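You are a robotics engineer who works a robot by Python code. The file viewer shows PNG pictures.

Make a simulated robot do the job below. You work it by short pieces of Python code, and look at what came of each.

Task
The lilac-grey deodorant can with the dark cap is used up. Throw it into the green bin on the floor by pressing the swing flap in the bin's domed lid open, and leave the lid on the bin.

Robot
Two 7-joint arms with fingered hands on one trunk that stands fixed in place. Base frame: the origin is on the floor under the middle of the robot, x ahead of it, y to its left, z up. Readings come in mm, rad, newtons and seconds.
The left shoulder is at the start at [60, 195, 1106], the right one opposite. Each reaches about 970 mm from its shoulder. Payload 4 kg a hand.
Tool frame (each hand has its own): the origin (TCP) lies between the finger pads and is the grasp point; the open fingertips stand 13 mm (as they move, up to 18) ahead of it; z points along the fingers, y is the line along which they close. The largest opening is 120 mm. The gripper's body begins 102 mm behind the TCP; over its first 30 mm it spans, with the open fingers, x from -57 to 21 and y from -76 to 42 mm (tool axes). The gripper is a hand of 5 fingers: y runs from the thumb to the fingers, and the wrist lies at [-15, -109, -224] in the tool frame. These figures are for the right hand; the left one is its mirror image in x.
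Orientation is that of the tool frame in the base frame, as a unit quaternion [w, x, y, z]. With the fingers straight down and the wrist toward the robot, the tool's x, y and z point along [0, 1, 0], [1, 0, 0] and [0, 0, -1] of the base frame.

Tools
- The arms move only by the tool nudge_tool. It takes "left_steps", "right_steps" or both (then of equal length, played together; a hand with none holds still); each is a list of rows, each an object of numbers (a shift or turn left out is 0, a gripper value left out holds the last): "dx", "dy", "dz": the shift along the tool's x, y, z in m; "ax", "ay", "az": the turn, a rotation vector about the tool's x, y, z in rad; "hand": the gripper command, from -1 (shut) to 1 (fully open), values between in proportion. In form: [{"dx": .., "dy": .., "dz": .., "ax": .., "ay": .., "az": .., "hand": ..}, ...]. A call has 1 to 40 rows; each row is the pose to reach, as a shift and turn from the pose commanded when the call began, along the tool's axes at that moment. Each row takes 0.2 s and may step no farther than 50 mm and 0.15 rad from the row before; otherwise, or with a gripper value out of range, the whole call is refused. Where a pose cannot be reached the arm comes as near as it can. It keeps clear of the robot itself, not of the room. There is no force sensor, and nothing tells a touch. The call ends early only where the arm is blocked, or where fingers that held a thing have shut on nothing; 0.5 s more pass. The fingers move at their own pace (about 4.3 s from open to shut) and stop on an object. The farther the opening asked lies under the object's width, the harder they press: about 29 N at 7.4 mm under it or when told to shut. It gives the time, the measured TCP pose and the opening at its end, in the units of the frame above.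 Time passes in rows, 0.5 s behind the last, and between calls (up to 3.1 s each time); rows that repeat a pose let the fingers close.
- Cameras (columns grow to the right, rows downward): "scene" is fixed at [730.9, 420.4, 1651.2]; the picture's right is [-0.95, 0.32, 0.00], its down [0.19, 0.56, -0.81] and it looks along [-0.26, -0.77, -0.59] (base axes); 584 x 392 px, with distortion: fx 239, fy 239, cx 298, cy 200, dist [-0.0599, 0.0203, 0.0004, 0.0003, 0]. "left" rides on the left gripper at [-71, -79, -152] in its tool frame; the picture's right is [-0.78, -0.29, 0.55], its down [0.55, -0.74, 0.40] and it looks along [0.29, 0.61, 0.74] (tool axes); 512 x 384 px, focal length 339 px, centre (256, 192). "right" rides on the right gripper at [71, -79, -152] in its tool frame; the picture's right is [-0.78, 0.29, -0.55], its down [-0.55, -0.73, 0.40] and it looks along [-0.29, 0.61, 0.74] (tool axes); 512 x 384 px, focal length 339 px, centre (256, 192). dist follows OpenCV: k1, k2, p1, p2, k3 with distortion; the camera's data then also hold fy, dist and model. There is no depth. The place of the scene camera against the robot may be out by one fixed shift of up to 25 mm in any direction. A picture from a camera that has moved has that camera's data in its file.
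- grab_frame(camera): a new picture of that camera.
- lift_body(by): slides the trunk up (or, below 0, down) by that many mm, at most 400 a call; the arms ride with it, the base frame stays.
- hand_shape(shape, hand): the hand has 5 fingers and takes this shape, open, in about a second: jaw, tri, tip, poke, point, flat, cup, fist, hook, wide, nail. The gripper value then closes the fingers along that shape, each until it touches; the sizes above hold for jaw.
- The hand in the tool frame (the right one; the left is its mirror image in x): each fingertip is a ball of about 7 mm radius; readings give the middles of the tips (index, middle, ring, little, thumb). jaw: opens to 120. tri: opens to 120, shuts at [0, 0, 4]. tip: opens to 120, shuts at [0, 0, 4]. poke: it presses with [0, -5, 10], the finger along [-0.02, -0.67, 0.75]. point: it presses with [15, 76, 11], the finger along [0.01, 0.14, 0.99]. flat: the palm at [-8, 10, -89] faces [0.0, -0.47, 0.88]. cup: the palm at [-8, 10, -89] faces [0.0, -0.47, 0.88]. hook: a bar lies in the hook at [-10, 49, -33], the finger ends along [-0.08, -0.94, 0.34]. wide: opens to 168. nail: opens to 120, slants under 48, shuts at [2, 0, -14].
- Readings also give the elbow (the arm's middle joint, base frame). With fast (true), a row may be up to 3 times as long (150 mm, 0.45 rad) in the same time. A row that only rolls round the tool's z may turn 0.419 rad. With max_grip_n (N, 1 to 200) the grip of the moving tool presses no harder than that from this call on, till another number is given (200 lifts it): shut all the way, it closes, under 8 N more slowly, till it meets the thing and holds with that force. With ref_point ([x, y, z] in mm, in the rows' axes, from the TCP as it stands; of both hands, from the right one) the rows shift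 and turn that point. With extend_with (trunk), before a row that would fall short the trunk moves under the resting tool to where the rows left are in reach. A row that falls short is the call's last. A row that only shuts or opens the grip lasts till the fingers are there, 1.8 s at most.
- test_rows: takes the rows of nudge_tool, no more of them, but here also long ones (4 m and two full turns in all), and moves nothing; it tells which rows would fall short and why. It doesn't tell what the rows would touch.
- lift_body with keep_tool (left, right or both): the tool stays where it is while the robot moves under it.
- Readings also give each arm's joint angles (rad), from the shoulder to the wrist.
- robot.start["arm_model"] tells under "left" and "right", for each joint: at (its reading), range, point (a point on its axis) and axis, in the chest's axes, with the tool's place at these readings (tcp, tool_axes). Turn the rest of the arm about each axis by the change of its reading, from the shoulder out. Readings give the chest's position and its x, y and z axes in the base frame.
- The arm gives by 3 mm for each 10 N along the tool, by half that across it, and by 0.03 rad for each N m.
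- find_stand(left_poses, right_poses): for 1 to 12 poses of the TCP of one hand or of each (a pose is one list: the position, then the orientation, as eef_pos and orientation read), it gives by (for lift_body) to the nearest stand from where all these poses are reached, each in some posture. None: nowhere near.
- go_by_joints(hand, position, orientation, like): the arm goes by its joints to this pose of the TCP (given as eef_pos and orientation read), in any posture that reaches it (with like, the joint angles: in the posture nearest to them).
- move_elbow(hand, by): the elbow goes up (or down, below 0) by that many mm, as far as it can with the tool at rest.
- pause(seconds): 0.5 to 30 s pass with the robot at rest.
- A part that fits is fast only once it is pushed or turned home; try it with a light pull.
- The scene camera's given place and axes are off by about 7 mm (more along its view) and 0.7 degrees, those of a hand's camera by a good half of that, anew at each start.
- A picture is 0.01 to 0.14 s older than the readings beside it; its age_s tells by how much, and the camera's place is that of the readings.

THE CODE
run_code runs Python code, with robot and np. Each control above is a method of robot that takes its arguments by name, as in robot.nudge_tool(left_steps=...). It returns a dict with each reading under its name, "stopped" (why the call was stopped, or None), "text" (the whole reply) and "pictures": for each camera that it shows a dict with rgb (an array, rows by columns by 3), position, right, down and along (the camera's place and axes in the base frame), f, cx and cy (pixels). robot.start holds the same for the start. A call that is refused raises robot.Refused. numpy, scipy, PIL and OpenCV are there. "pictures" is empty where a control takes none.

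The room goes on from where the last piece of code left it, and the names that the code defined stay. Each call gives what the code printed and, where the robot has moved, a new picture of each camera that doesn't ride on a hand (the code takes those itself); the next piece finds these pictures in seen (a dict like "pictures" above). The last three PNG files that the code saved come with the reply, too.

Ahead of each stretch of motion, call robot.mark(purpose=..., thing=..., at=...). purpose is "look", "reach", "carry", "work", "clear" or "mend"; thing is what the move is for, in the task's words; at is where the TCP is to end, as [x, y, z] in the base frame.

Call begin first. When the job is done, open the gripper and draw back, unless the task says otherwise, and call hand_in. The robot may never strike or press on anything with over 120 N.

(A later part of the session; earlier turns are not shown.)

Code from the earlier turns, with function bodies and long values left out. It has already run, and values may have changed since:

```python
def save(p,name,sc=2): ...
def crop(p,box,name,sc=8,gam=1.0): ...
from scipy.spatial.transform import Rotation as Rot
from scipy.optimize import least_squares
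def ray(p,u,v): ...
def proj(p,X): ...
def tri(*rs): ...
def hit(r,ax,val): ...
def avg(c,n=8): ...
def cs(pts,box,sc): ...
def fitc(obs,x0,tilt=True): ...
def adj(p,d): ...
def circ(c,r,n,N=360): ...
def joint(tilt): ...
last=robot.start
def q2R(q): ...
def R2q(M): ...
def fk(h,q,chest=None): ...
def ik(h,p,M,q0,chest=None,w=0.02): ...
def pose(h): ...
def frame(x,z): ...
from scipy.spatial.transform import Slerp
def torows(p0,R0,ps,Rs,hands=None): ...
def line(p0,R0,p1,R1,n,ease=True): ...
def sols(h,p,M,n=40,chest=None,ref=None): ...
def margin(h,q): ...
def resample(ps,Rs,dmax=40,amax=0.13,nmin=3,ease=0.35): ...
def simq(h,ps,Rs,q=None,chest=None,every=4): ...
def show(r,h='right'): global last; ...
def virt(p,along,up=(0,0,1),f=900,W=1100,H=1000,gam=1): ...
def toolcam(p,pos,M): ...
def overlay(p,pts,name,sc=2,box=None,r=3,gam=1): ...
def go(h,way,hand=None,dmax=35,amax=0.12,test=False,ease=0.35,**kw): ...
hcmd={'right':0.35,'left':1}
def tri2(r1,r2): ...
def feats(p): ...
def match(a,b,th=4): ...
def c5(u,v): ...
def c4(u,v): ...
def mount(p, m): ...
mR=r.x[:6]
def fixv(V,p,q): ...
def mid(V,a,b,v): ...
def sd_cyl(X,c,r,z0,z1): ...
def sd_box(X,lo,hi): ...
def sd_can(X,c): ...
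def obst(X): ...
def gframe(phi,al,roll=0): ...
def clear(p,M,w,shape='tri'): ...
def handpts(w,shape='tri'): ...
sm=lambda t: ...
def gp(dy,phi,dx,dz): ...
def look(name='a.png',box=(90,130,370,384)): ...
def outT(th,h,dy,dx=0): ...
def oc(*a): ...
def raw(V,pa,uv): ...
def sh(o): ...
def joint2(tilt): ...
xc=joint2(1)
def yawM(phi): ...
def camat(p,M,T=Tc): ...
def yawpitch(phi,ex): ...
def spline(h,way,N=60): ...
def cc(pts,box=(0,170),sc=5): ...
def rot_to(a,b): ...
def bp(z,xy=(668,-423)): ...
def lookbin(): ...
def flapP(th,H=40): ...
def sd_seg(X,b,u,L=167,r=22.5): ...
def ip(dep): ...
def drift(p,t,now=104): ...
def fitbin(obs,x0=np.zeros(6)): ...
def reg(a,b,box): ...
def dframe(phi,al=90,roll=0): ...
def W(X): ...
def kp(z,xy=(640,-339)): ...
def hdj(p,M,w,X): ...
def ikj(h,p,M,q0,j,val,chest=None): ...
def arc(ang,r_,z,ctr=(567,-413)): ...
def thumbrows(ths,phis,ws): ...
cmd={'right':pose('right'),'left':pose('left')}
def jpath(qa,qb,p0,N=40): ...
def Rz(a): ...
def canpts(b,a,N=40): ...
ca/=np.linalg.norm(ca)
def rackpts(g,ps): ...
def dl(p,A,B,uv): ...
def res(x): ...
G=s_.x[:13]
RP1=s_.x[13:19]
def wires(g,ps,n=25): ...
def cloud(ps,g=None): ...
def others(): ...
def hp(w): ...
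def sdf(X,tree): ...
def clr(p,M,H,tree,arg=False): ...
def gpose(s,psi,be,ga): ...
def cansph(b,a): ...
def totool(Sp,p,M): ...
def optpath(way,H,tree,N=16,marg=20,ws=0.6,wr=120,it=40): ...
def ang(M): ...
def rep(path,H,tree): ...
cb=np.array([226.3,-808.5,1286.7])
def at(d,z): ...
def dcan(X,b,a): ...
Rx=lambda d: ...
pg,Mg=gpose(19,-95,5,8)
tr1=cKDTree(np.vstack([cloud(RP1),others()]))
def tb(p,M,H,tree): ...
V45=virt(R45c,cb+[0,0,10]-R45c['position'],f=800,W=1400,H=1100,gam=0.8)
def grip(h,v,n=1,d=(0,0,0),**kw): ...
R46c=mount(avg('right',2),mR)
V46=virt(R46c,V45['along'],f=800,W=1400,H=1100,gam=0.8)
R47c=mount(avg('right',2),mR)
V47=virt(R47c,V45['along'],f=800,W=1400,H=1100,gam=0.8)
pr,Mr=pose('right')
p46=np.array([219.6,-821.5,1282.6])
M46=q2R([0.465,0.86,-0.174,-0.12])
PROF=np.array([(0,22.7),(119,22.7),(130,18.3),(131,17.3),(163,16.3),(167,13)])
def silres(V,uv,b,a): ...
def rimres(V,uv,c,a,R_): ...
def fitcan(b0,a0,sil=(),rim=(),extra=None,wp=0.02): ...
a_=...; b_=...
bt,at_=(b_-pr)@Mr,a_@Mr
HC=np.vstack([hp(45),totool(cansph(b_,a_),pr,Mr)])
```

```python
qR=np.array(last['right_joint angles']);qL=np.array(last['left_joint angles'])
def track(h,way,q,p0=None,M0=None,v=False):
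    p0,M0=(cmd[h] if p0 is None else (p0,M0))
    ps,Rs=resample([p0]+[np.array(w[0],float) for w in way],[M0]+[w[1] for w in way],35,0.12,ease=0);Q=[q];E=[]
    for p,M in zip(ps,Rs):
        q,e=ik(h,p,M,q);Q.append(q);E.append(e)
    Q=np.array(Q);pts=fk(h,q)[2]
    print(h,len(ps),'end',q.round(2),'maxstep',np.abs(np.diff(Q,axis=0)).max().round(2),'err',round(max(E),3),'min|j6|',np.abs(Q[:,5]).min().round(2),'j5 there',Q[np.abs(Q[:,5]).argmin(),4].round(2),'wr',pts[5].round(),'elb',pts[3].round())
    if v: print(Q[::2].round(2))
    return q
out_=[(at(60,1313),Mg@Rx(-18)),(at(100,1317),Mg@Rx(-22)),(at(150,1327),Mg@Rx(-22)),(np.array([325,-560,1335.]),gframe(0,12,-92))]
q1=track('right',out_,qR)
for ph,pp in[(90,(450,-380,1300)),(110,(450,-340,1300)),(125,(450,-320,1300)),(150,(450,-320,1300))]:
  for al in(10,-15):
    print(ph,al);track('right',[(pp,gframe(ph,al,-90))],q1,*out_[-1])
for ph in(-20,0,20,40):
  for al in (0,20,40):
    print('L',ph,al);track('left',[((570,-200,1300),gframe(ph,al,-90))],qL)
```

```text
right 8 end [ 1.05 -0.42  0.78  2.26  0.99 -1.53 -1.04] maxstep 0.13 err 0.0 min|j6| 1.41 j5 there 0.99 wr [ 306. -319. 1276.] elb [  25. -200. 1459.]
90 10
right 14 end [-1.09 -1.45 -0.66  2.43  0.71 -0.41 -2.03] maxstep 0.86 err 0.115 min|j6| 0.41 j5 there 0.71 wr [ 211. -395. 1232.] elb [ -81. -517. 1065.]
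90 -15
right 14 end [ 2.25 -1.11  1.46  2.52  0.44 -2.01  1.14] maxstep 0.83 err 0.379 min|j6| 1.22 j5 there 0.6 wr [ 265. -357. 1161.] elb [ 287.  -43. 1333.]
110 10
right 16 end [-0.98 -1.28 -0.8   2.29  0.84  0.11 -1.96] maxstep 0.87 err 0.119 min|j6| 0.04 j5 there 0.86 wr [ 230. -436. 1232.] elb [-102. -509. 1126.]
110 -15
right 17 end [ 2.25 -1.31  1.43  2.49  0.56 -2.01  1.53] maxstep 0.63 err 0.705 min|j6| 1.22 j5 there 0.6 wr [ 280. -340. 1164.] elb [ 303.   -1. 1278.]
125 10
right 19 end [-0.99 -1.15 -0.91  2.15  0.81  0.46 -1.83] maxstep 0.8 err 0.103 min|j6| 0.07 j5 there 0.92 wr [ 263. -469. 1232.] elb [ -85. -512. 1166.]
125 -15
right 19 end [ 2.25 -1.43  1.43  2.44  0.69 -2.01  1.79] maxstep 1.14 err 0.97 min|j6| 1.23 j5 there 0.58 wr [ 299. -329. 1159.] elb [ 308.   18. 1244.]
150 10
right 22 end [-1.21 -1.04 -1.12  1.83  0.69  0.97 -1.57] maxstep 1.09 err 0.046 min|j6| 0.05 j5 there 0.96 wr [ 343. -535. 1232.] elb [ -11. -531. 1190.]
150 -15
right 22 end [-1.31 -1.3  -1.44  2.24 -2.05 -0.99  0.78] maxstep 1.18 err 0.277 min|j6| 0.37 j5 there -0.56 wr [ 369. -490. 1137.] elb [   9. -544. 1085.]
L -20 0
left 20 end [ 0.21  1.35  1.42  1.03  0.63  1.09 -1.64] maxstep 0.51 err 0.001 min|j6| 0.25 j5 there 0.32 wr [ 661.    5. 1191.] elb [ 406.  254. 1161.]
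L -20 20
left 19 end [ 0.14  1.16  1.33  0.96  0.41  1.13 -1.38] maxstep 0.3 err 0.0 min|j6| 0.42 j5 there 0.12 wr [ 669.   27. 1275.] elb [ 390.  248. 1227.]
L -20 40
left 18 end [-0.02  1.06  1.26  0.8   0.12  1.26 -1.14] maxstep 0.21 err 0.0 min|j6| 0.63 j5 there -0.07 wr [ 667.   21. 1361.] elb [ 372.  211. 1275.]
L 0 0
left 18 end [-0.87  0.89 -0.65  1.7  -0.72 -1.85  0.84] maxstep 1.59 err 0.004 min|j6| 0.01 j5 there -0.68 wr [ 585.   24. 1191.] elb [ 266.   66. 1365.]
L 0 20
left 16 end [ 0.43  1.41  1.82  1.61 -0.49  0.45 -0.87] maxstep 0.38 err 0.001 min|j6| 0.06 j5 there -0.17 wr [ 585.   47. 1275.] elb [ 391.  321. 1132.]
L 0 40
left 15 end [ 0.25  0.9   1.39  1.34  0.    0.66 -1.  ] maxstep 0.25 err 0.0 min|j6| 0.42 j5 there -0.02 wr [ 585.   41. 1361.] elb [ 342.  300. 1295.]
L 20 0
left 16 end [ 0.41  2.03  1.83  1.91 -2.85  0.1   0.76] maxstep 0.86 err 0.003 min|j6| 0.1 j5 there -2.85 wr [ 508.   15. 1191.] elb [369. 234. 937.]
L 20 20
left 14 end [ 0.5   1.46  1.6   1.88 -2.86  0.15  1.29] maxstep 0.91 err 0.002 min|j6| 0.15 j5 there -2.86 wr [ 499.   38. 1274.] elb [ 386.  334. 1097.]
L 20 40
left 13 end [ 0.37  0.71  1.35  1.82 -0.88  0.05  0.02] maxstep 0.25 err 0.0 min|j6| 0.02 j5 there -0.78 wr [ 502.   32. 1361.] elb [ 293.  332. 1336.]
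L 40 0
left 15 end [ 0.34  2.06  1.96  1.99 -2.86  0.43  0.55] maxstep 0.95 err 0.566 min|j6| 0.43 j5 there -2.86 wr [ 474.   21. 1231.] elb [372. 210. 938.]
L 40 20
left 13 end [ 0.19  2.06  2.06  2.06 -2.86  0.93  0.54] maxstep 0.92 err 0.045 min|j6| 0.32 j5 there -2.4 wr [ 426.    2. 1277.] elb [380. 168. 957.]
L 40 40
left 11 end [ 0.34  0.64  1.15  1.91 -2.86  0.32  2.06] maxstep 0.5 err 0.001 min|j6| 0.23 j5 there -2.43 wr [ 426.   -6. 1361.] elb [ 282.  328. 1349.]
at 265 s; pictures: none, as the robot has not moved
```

```python
WR=np.array([-15,-109,-224.])
def bywr(w,M): return (np.array(w,float)-M@WR,M)
def wpath(keys,n=6):
    out=[]
    for (w0,a0),(w1,a1) in zip(keys[:-1],keys[1:]):
        for t in np.linspace(0,1,n+1)[1:]: out.append(bywr(np.array(w0)*(1-t)+np.array(w1)*t,gframe(*(np.array(a0)*(1-t)+np.array(a1)*t))))
    return out
out_=[(at(60,1313),Mg@Rx(-18)),(at(100,1317),Mg@Rx(-22)),(at(150,1329),Mg@Rx(-22)),(np.array([325,-610,1345.]),gframe(-12,11,-92))]
q1=track('right',out_,qR);w1=out_[-1][0]+out_[-1][1]@WR;print(w1)
for ph,w in[(130,(300,-480,1330)),(145,(330,-500,1330))]:
    sw=wpath([(w1,(-12,11,-92)),((350,-350,1320),(25,12,-90)),((330,-440,1340),(75,10,-90)),(w,(ph,5,-90))])
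    q2=track('right',sw,q1,*out_[-1],v=True);p2,M2=sw[-1];cap=p2+M2@(bt+at_*146);a2=M2@at_;print(p2,cap,a2,[int(clr(p,M,HC,tr1)) for p,M in out_+sw])
    for dph in(0,20,35):
        track('left',[(cap,gframe(ph-180+dph,6,-90))],qL)
```

```text
right 7 end [ 1.16 -0.22  0.84  2.06  0.94 -1.71 -1.17] maxstep 0.12 err 0.0 min|j6| 1.41 j5 there 0.99 wr [ 357. -371. 1282.] elb [  66. -260. 1455.]
[ 356.633 -370.779 1281.323]
right 21 end [ 0.83 -0.28  0.19  2.23 -1.19 -1.61  0.9 ] maxstep 0.17 err 0.0 min|j6| 0.89 j5 there 0.01 wr [ 300. -480. 1330.] elb [  25. -268. 1451.]
[[ 1.16 -0.22  0.84  2.06  0.94 -1.71 -1.17]
 [ 1.12 -0.25  0.82  2.06  0.88 -1.51 -1.1 ]
 [ 1.07 -0.29  0.8   2.06  0.81 -1.32 -1.  ]
 [ 1.02 -0.3   0.77  2.07  0.7  -1.15 -0.87]
 [ 0.99 -0.29  0.69  2.07  0.47 -0.99 -0.65]
 [ 0.94 -0.28  0.61  2.09  0.18 -0.91 -0.37]
 [ 0.88 -0.27  0.5   2.11 -0.16 -0.9  -0.06]
 [ 0.85 -0.27  0.41  2.15 -0.48 -0.98  0.24]
 [ 0.83 -0.27  0.34  2.19 -0.73 -1.13  0.48]
 [ 0.83 -0.28  0.27  2.21 -0.95 -1.31  0.68]
 [ 0.83 -0.28  0.22  2.22 -1.12 -1.51  0.83]]
[ 468.577 -318.966 1419.062] [ 566.239 -238.145 1415.834] [0.781 0.625 0.008] [11, 16, 41, 57, 54, 55, 63, 86, 119, 149, 159, 174, 192, 214, 242, 247, 239, 232, 224, 217, 209, 202]
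left 22 end [-0.34  1.48  2.57  0.31 -0.62  1.57 -0.9 ] maxstep 1.16 err 0.543 min|j6| 0.64 j5 there 0.18 wr [ 698.  -67. 1308.] elb [ 382.   90. 1213.]
left 20 end [-0.3   1.35  1.98  0.26 -0.14  1.41 -1.1 ] maxstep 0.58 err 0.007 min|j6| 0.46 j5 there 0.34 wr [ 695.  -43. 1331.] elb [ 376.  102. 1238.]
left 19 end [ 0.08  1.35  1.81  1.    0.05  0.82 -1.23] maxstep 0.32 err 0.0 min|j6| 0.23 j5 there 0.29 wr [ 641.  -16. 1331.] elb [ 404.  217. 1191.]
right 23 end [ 0.85 -0.18  0.2   2.13 -1.34 -1.79  1.02] maxstep 0.17 err 0.0 min|j6| 0.89 j5 there -0.0 wr [ 330. -500. 1330.] elb [  49. -293. 1447.]
[[ 1.16 -0.22  0.84  2.06  0.94 -1.71 -1.17]
 [ 1.12 -0.25  0.82  2.06  0.88 -1.51 -1.09]
 [ 1.07 -0.29  0.8   2.06  0.81 -1.32 -1.  ]
 [ 1.02 -0.3   0.76  2.07  0.69 -1.14 -0.86]
 [ 0.99 -0.29  0.69  2.07  0.46 -0.99 -0.64]
 [ 0.93 -0.28  0.6   2.09  0.16 -0.9  -0.36]
 [ 0.88 -0.27  0.5   2.11 -0.18 -0.9  -0.04]
 [ 0.85 -0.26  0.41  2.14 -0.49 -0.98  0.25]
 [ 0.83 -0.24  0.35  2.15 -0.75 -1.12  0.49]
 [ 0.83 -0.22  0.3   2.16 -0.96 -1.29  0.68]
 [ 0.84 -0.21  0.26  2.15 -1.14 -1.48  0.84]
 [ 0.84 -0.19  0.22  2.14 -1.28 -1.69  0.97]]
[ 451.154 -300.823 1419.062] [ 524.57  -197.478 1415.834] [0.593 0.805 0.008] [11, 16, 41, 57, 54, 55, 63, 86, 119, 149, 159, 174, 192, 214, 242, 247, 238, 230, 221, 213, 204, 196]
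left 21 end [-0.13  1.1   0.99  0.61  0.96  1.45 -1.3 ] maxstep 0.27 err 0.0 min|j6| 0.54 j5 there 0.25 wr [ 671.  -15. 1331.] elb [ 376.  174. 1266.]
left 19 end [ 0.04  0.8   0.83  1.12  1.29  1.15 -1.72] maxstep 0.44 err 0.001 min|j6| 0.34 j5 there 0.13 wr [ 600.   24. 1331.] elb [ 331.  257. 1327.]
left 17 end [ 0.11  0.63  0.8   1.39  1.55  0.97 -2.03] maxstep 0.87 err 0.002 min|j6| 0.13 j5 there -0.13 wr [ 540.   36. 1331.] elb [ 290.  286. 1361.]
at 265 s; pictures: none, as the robot has not moved
```

```python
robot.mark(purpose='mend',thing='green deodorant can',at=[451.,-301.,1419.])
go('right',out_,dmax=15,amax=0.06)
R48c=mount(avg('right',2),mR);V48=virt(R48c,np.array([230,-800,1330])-R48c['position'],f=800,W=1400,H=1100,gam=0.8)
pr,Mr=pose('right');print(last['right_fingertips'])
overlay(V48,np.vstack([wires(G,RP1),canpts(pr+Mr@bt,Mr@at_)]),'a.png',1,r=2)
sw=wpath([(w1,(-12,11,-92)),((350,-350,1315),(25,12,-90)),((335,-440,1325),(75,10,-90)),((330,-505,1315),(145,5,-90))])
p2,M2=sw[-1];a2=M2@at_;cap=p2+M2@(bt+at_*146)
ML=gframe(-25,2,-90);pLpre=cap+a2*75
def jp(h,qa,qb,p0,N=30):
    ss=np.linspace(0,1,N);F=[fk(h,qa+(qb-qa)*s) for s in ss];off=p0-F[0][0];return [(f[0]+off*(1-s),f[1]) for s,f in zip(ss,F)][1:]
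for j3 in(0.4,0.8,1.2,1.6):
    qb,e=ikj('left',pLpre,ML,np.array([0.04,0.8,0.83,1.12,1.29,1.15,-1.72]),2,j3);print(qb.round(2),e,fk('left',qb)[2][[3,5]].round())
qb,e=ikj('left',pLpre,ML,np.array([0.04,0.8,0.83,1.12,1.29,1.15,-1.72]),2,0.8)
lw=jp('left',qL,qb,cmd['left'][0]);track('left',lw,qL,v=True);print(np.array([w[0] for w in lw[::3]]).round())
```

```text
stopped None t 269.1
right [324.4, -611.0, 1345.8] [0.63, 0.77, -0.069, -0.08] open 34.2 q [1.23, -0.222, 0.911, 2.049, 0.958, -1.709, -1.18] elb [71.1, -253.5, 1456.8]
chest [-3.0, -5.0, 1107.8]
[[8.5, 21.2, 4.7], [-8.1, 20.4, 5.9], [-24.5, -6.0, -77.2], [-38.0, -6.3, -84.4], [0.8, -32.5, 4.4]]
[-0.12  0.92  0.4   0.77  1.54  1.56 -1.49] 5.5069545187611255e-06 [[ 358.  209. 1299.]
 [ 679.   58. 1301.]]
[ 0.01  0.98  0.8   0.78  1.22  1.43 -1.47] 6.028923398307135e-06 [[ 370.  231. 1277.]
 [ 679.   58. 1301.]]
[ 0.12  1.09  1.2   0.81  0.87  1.3  -1.41] 6.5349090405996575e-06 [[ 382.  248. 1245.]
 [ 679.   58. 1301.]]
[ 0.19  1.25  1.6   0.88  0.45  1.17 -1.29] 5.9153517209940265e-06 [[ 396.  256. 1202.]
 [ 679.   58. 1301.]]
left 28 end [ 0.18  1.23  1.56  0.87  0.5   1.18 -1.31] maxstep 0.09 err 0.0 min|j6| 1.18 j5 there 0.5 wr [ 679.   58. 1301.] elb [ 395.  255. 1207.]
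[[-0.65  0.34  0.46  1.31 -0.87  1.51  1.02]
 [-0.6   0.39  0.51  1.27 -0.73  1.52  0.86]
 [-0.53  0.44  0.57  1.23 -0.59  1.51  0.68]
 [-0.46  0.49  0.63  1.2  -0.45  1.5   0.51]
 [-0.38  0.55  0.7   1.17 -0.32  1.49  0.34]
 [-0.31  0.61  0.78  1.14 -0.2   1.48  0.17]
 [-0.23  0.67  0.86  1.11 -0.09  1.46  0.01]
 [-0.16  0.73  0.95  1.08  0.01  1.43 -0.16]
 [-0.09  0.8   1.04  1.06  0.1   1.4  -0.32]
 [-0.03  0.87  1.13  1.03  0.18  1.37 -0.48]
 [ 0.03  0.95  1.22  1.    0.26  1.33 -0.65]
 [ 0.07  1.02  1.3   0.97  0.32  1.29 -0.81]
 [ 0.12  1.09  1.39  0.94  0.39  1.25 -0.98]
 [ 0.15  1.17  1.48  0.91  0.44  1.22 -1.14]
 [ 0.18  1.23  1.56  0.87  0.5   1.18 -1.31]]
[[ 480.  -74. 1367.]
 [ 469.  -91. 1327.]
 [ 457. -109. 1298.]
 [ 448. -127. 1281.]
 [ 443. -145. 1275.]
 [ 444. -161. 1280.]
 [ 454. -174. 1295.]
 [ 475. -180. 1320.]
 [ 507. -175. 1353.]
 [ 552. -153. 1389.]]
at 269 s; pictures: scene, a.png
```

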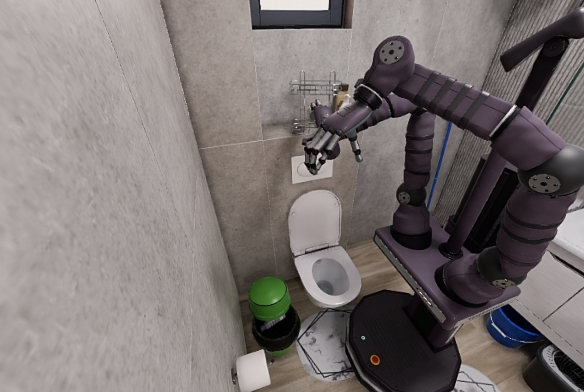

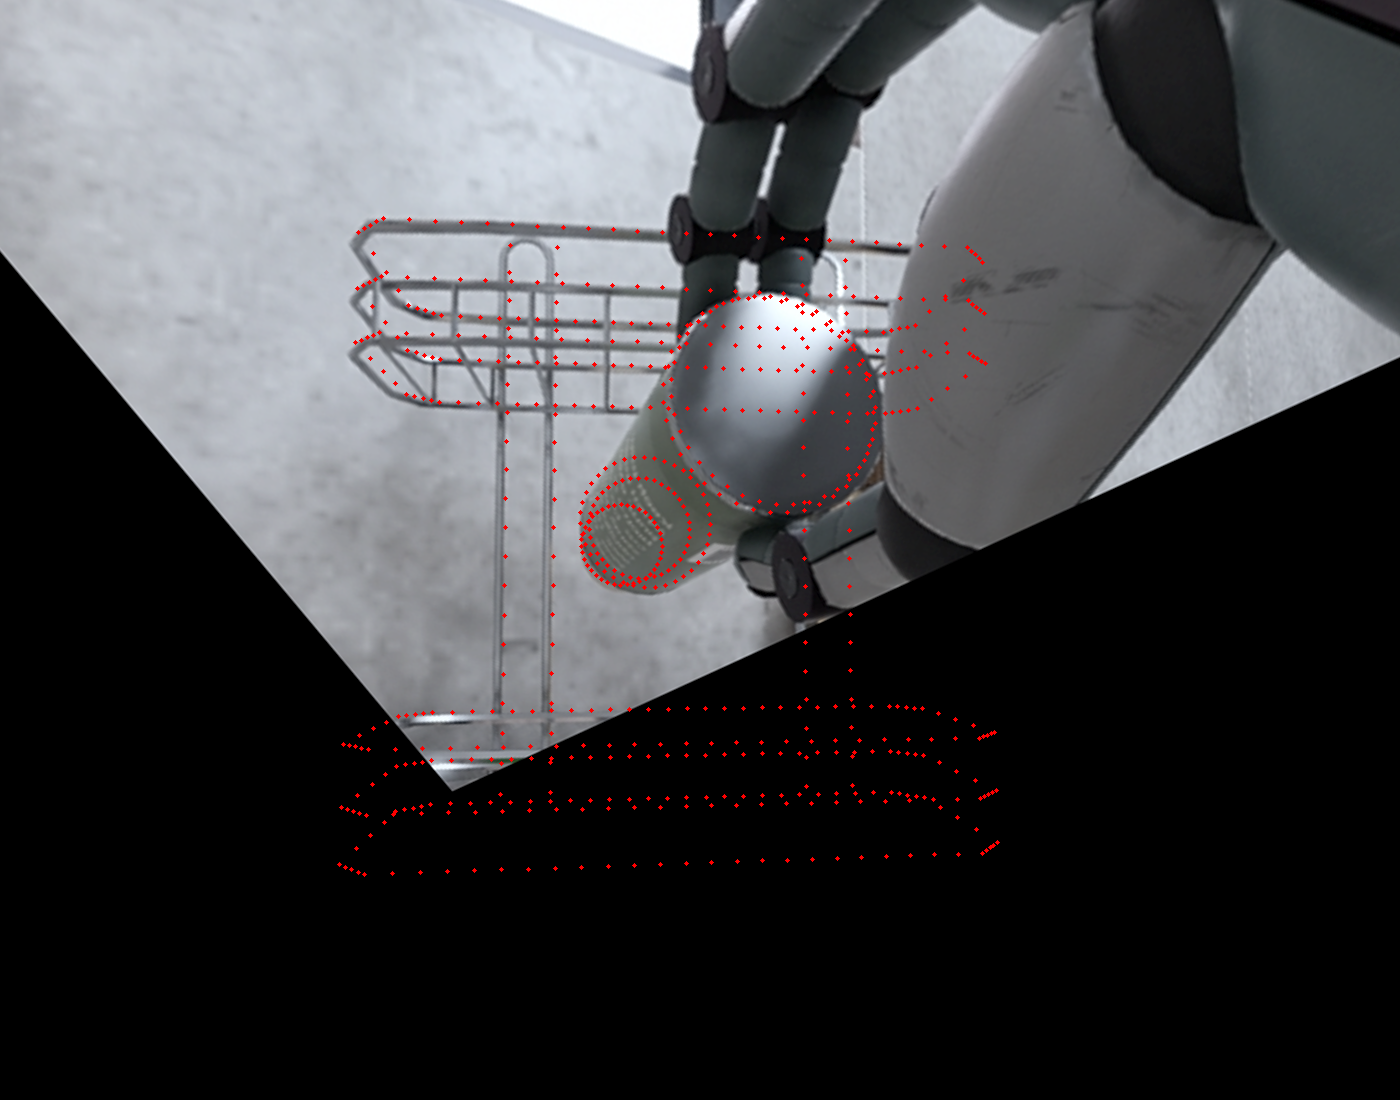

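```python
def resn(ps,Rs,n,ease=0.35):
    ps=np.array(ps,float);Rr=Rot.from_matrix(np.array(Rs))
    c=np.maximum(np.linalg.norm(np.diff(ps,axis=0),axis=1)/40,(Rr[:-1].inv()*Rr[1:]).magnitude()/0.12)+1e-9;s=np.r_[0,np.cumsum(c)]
    t=np.arange(1,n+1)/n;t=np.clip(((1-ease)*t+ease*(0.5-0.5*np.cos(np.pi*t)))*s[-1],0,s[-1])
    return list(np.stack([np.interp(t,s,ps[:,i]) for i in range(3)],1)),list(Slerp(s,Rr)(t).as_matrix())
def hpL(w): H=hp(w).copy();H[:,0]*=-1;return H
def hh(pa,Ma,Ha,pb,Mb,Hb):
    A=Ha[:,:3]@Ma.T+pa;B=Hb[:,:3]@Mb.T+pb;return (np.linalg.norm(A[:,None]-B[None],axis=2)-Ha[:,3][:,None]-Hb[:,3][None]).min()
def go2(wl,wr_,n,hl=None,hr=None,test=False,HL=None,HR=None,**kw):
    D={};PP={}
    for h,w,hv in(('left',wl,hl),('right',wr_,hr)):
        p0,R0=cmd[h];ps,Rs=resn([p0]+[x[0] for x in w],[R0]+[x[1] for x in w],n);PP[h]=(ps,Rs)
        D[h+'_steps']=torows(p0,R0,ps,Rs,None if hv is None else list(np.linspace(hcmd[h],hv,n+1)[1:]))
    if HL is not None:
        c=[int(hh(PP['left'][0][i],PP['left'][1][i],HL,PP['right'][0][i],PP['right'][1][i],HR)) for i in range(n)];print('hand-hand',c);assert min(c)>12
    if test: t=robot.test_rows(**D)['text'];print(t);return t
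    r=robot.nudge_tool(**D,**kw);show(r,'both')
    for h,hv in(('left',hl),('right',hr)):
        cmd[h]=(PP[h][0][-1],PP[h][1][-1]) if r['stopped'] is None else pose(h)
        if hv is not None: hcmd[h]=hv
    if r['stopped']: print(r['text'])
    return r
ML=gframe(-22,2,-90);pLpre=cap-ML[:,2]*75
qb,e=ikj('left',pLpre,ML,qb,2,0.8);lw=jp('left',qL,qb,cmd['left'][0]);N_=len(lw)
lw=[(0.35*w[0]+0.65*(cmd['left'][0]+(pLpre-cmd['left'][0])*(i+1)/N_),w[1]) for i,w in enumerate(lw)];lw[-1]=(pLpre,ML)
track('left',lw,qL)
t=go2(lw,sw,30,test=True,HL=hpL(80),HR=HC)
```

```text
left 28 end [ 0.29  1.21  1.59  1.06  0.53  1.07 -1.37] maxstep 0.12 err 0.0 min|j6| 1.07 j5 there 0.53 wr [ 652.   72. 1303.] elb [ 387.  292. 1204.]
hand-hand [267, 264, 262, 260, 253, 243, 232, 222, 222, 212, 203, 195, 189, 184, 181, 181, 180, 181, 186, 195, 186, 169, 152, 132, 111, 92, 71, 55, 49, 51]
every row is in reach
left fingertips at the last pose, as now bent (base frame): [[546.0, -136.0, 1470.0], [561.0, -142.0, 1470.0], [579.0, -144.0, 1471.0], [600.0, -133.0, 1472.0], [554.0, -131.0, 1336.0]]
right fingertips at the last pose, as now bent (base frame): [[449.0, -296.0, 1426.0], [463.0, -306.0, 1426.0], [427.0, -385.0, 1406.0], [435.0, -398.0, 1406.0], [453.0, -305.0, 1373.0]]
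at 273 s; pictures: scene
```

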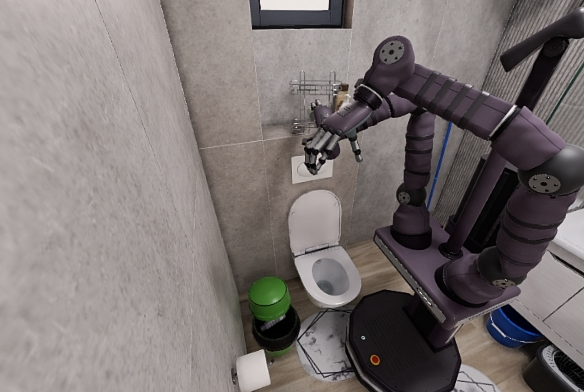

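```python
robot.mark(purpose='mend',thing='green deodorant can',at=[float(v) for v in p2])
show(robot.hand_shape(shape='tri',hand='left'),'left');hcmd['left']=1
go2(lw,sw,32,hl=0.0)
R49c=mount(avg('right',2),mR);L49=avg('left',2);S6=adj(avg('scene',2),xc[:6])
pr,Mr=pose('right');pl,Ml=pose('left');print(last['right_fingertips'],last['left_fingertips'])
b_,a_=pr+Mr@bt,Mr@at_;tipsL=np.array(last['left_fingertips'])[[0,1,4]]@Ml.T+pl;tipsR=np.array(last['right_fingertips'])[[0,1,4]]@Mr.T+pr
V49=virt(R49c,b_+a_*120-R49c['position'],f=1000,W=1200,H=1000,gam=0.8);VL49=virt(L49,b_+a_*130-L49['position'],f=1000,W=1200,H=1000,gam=0.8);VS6=virt(S6,b_+a_*120-S6['position'],f=2500,W=1200,H=1000,gam=0.8)
for V,n in((V49,'a.png'),(VL49,'b.png'),(VS6,'c.png')): overlay(V,np.vstack([canpts(b_,a_,24),tipsL,tipsR]),n,1,r=2)
```

```text
stopped None t 273.6
left [482.8, -68.2, 1383.1] [0.001, 0.707, 0.707, 0.002] open 119.8 q [-0.654, 0.34, 0.464, 1.307, -0.873, 1.51, 1.025] elb [168.1, 208.4, 1443.6]
chest [-3.1, -5.1, 1107.8]
stopped None t 281.7
left [553.1, -132.3, 1403.2] [0.682, 0.706, -0.138, -0.133] open 59.7 q [0.288, 1.187, 1.546, 1.033, 0.578, 1.098, -1.386] elb [385.1, 291.0, 1206.9]
right [452.1, -307.3, 1406.6] [0.203, 0.222, 0.703, 0.644] open 34.6 q [0.923, -0.155, 0.264, 2.138, -1.344, -1.808, 0.991] elb [54.6, -295.0, 1443.3]
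chest [-2.9, -2.4, 1107.2]
[[9.6, 21.2, 5.3], [-8.7, 20.8, 5.0], [-24.5, -6.0, -77.2], [-38.0, -6.3, -84.4], [0.1, -30.2, 3.5]] [[-8.6, 36.8, 5.6], [8.1, 36.8, 4.6], [24.4, -10.4, -66.2], [37.3, -11.2, -73.0], [-0.1, -38.0, 4.2]]
at 282 s; pictures: scene, a.png, b.png, c.png
```

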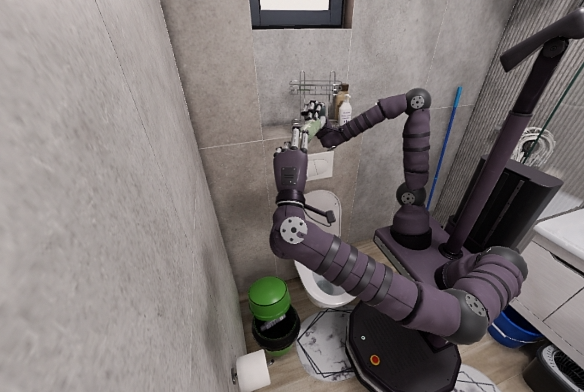

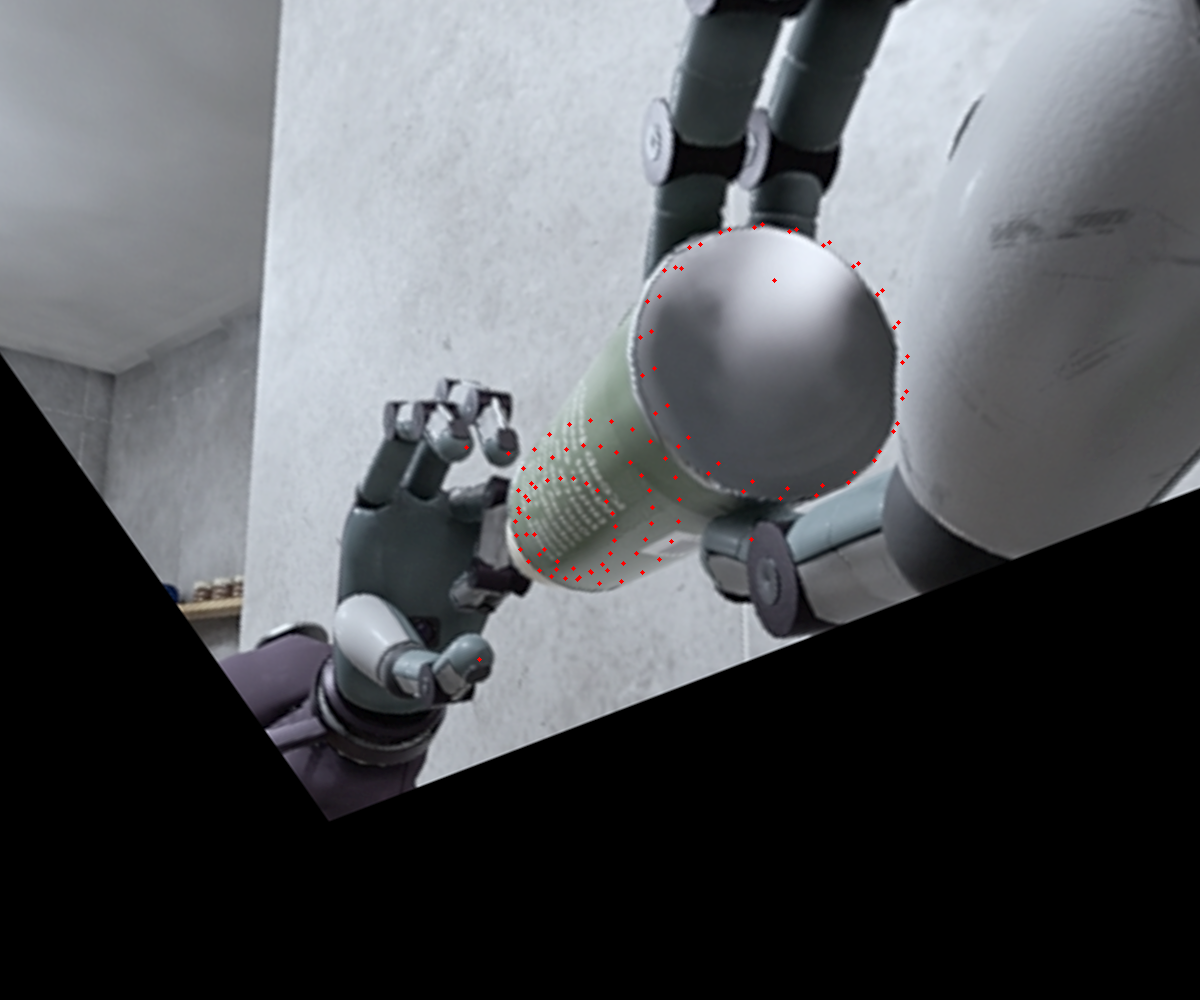

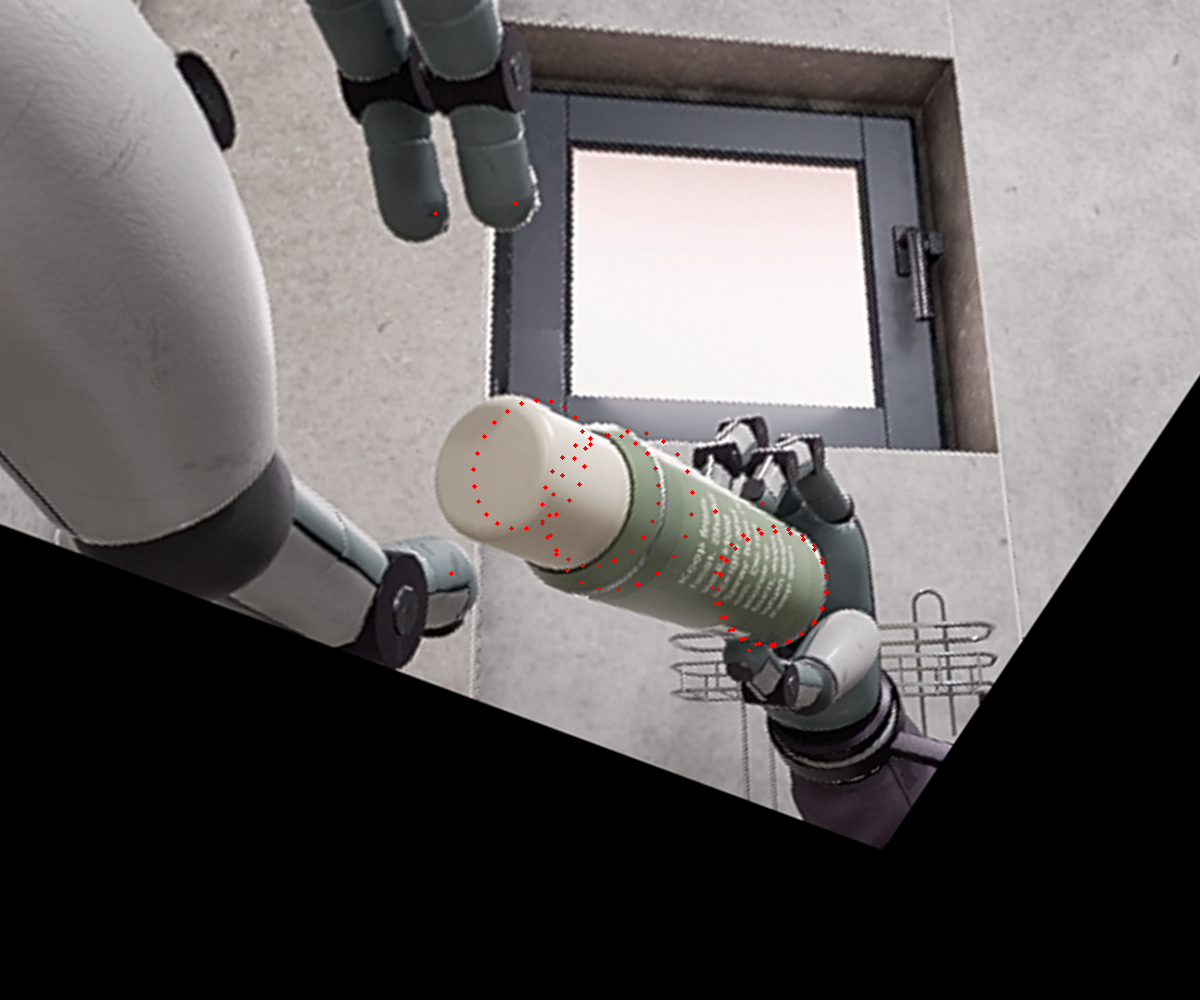

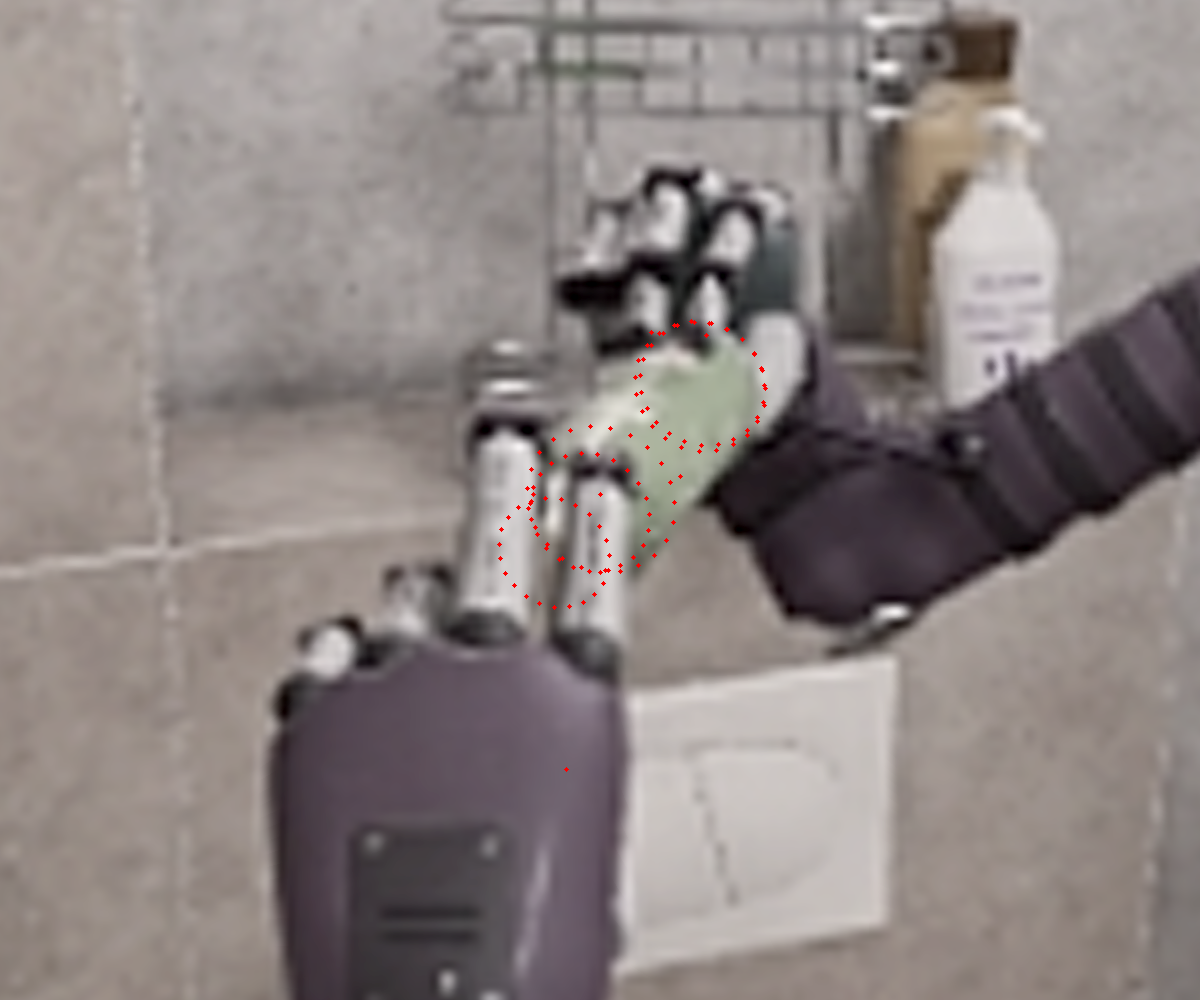

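```python
O1,T1=rackpts(G,RP1);hkR=T1([G[5]-G[3],-G[1]-3,G[12]+2])
tL=np.array([[-9,36.6,5],[9,36.6,5],[0,-37,4]])@Ml.T+pl;tR=np.array([[9,21,5],[-9,21,5],[0,-31.5,4]])@Mr.T+pr
def vadj(V,p,m):
    C=np.stack([p['right'],p['down'],p['along']],1);return adj(V,np.r_[C@m[:3],C@m[3:6]])
obsL=[(tL[0],(502,196)),(tL[1],(414,207)),(tL[2],(441,575)),(tR[2],(747,659)),(hkR,(928,592)),(O1[5][6],(994,627)),(O1[3][1],(672,695))]
fL=lambda m:np.r_[np.concatenate([(proj(vadj(VL49,L49,m),X)[0]-uv)/4 for X,uv in obsL]),m[:3]/3,m[3:]/0.007]
r=least_squares(fL,np.zeros(6));mL=r.x;print(mL.round(4),r.fun.round(1))
VL=vadj(VL49,L49,mL)
obsR=[(tL[0],(453,443)),(tL[1],(498,446)),(tL[2],(472,655)),(tR[2],(738,545))]
fR=lambda m:np.r_[np.concatenate([(proj(vadj(V49,R49c,m),X)[0]-uv)/4 for X,uv in obsR]),m[:3]/2,m[3:]/0.004]
r=least_squares(fR,np.zeros(6));dR=r.x;print(mR.round(4),dR.round(4),r.fun.round(1));VR=vadj(V49,R49c,dR)
silL=[(435,480),(455,420),(510,396),(570,417),(462,533),(520,557),(560,588),(610,426),(690,470),(780,520),(660,621),(827,580),(805,630)]
silR=[(600,352),(545,432),(510,490),(507,540),(530,578),(595,591),(660,566)]
b_,a_=fitcan(b_,a_,[(VL,u) for u in silL]+[(VR,u) for u in silR],[(VR,u,0,22.7) for u in[(755,225),(665,258),(631,340),(675,450),(770,501),(870,462),(872,290)]])
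print(b_,a_,(b_-pr)@Mr,a_@Mr,'cap in left',(b_+a_*146-pl)@Ml,a_@Ml)
overlay(VR,np.vstack([canpts(b_,a_,24),tL,tR]),'a.png',1,r=2);overlay(VL,np.vstack([canpts(b_,a_,24),tL,tR]),'b.png',1,r=2)
```

```text
[2.292 0.34  4.915 0.001 0.002 0.004] [ 0.5  0.1  0.9  0.9 -1.  -0.7 -0.1 -0.6 -0.3 -0.4  0.2  0.1 -0.2  0.3  0.8  0.1  1.6  0.2  0.2  0.6]
[ 3.521 -1.952  6.766  0.001  0.004 -0.001] [ 1.343  1.302  0.912 -0.004  0.002 -0.002] [ 0.5  0.3  1.   1.1 -0.5 -0.4 -0.2 -0.4  0.7  0.7  0.5 -0.9  0.5 -0.4]
res [ 1.7  2.   1.   1.6  0.9  0.9 -0.2  1.  -0.1  1.4  0.3  2.9  1.7 -0.5 -0.6  0.5  1.1  1.4  1.   0.3  1.  -0.  -0.8 -0.9  0.5  1.6  2.   0.1  0.1
  0.   0.1  0.2 -0. ]
[ 444.183 -317.052 1402.626] [ 0.598  0.801 -0.005] [  0.885  -5.056 -12.133] [-0.03   0.083  0.996] cap in left [ 5.46   1.191 70.891] [ 0.253 -0.038 -0.967]
at 282 s; pictures: a.png, b.png
```

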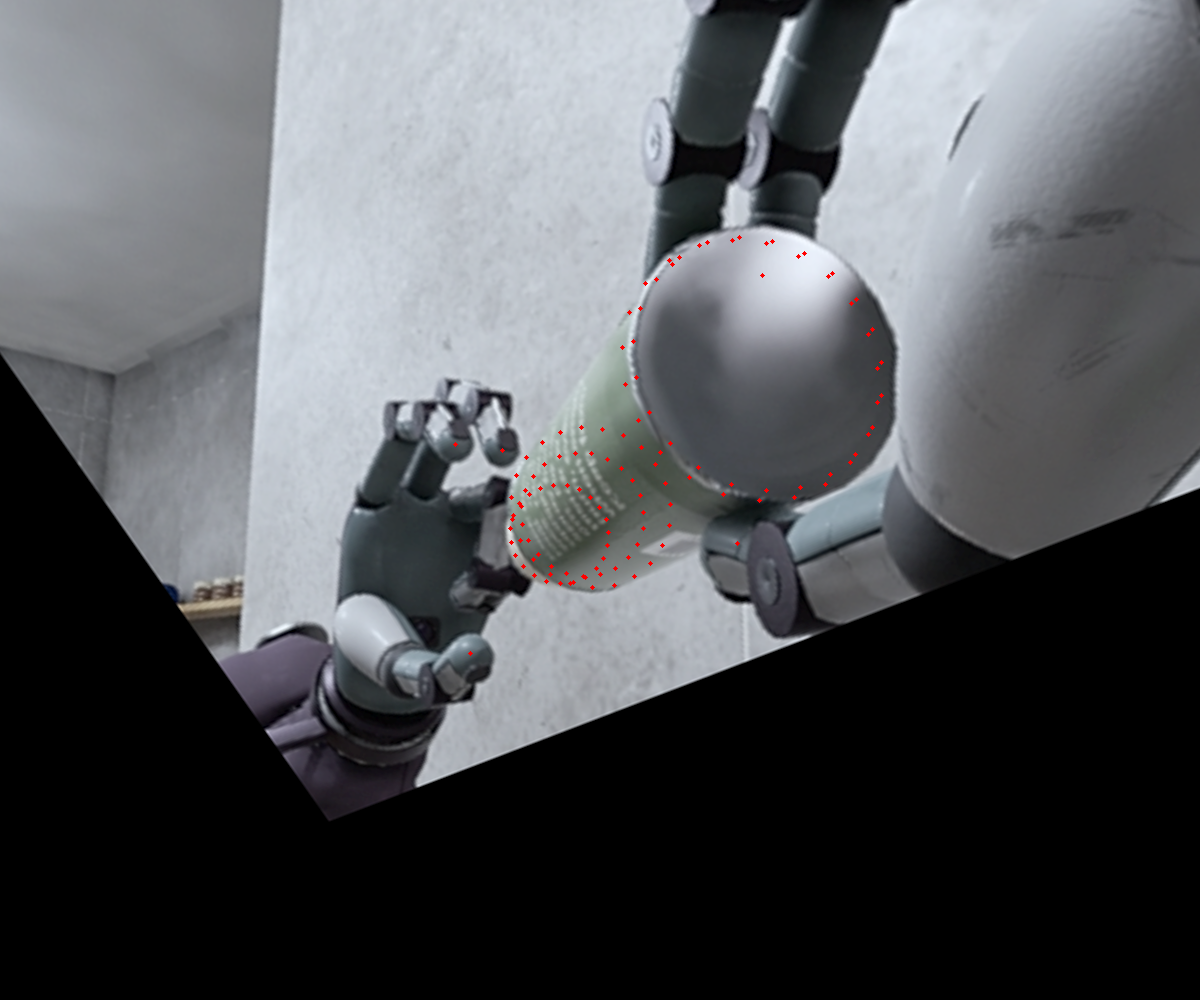

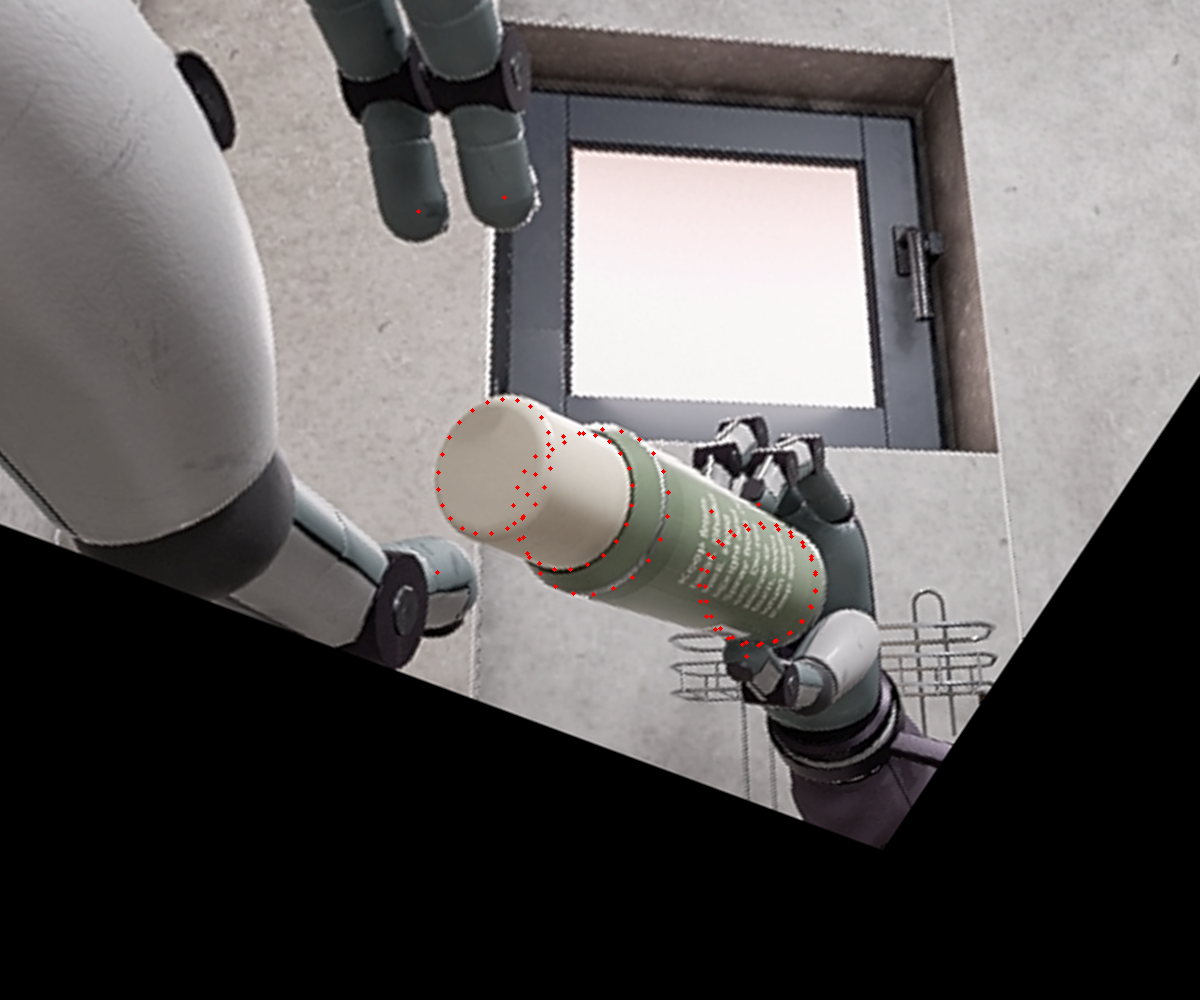

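```python
cmd['left']=pose('left');cmd['right']=pose('right')
pLg=pl+Ml@np.array([5.3,2.0,66.5])
robot.mark(purpose='mend',thing='green deodorant can',at=[float(v) for v in pLg])
go('left',[(pLg,Ml)],hand=-0.15,dmax=16)
def look2(tag,b,a,n=2,scene=False):
    global VR,VL,pr,Mr,pl,Ml
    pr,Mr=pose('right');pl,Ml=pose('left')
    Rc_=mount(avg('right',n),mR+dR);Lc_=mount(avg('left',n),mL);globals()['R%sc'%tag]=Rc_;globals()['L%sc'%tag]=Lc_
    tips=np.vstack([np.array(last['left_fingertips'])[[0,1,4]]@Ml.T+pl,np.array(last['right_fingertips'])[[0,1,4]]@Mr.T+pr])
    VR=virt(Rc_,b+a*100-Rc_['position'],f=900,W=1200,H=1100,gam=0.8);VL=virt(Lc_,b+a*120-Lc_['position'],f=900,W=1200,H=1100,gam=0.8)
    for V,nm in((VR,'a.png'),(VL,'b.png')): overlay(V,np.vstack([canpts(b,a,24),tips]),nm,1,r=2)
look2(50,b_,a_,1);print((b_+a_*146-pl)@Ml)
```

```text
stopped None t 284.3
left [533.8, -194.8, 1401.3] [0.682, 0.706, -0.137, -0.132] open 51.1 q [0.195, 1.216, 1.531, 1.059, 0.581, 1.002, -1.454] elb [390.8, 260.5, 1207.5]
chest [-3.0, -2.6, 1107.2]
[-0.182  0.834  5.694]
at 285 s; pictures: scene, a.png, b.png
```

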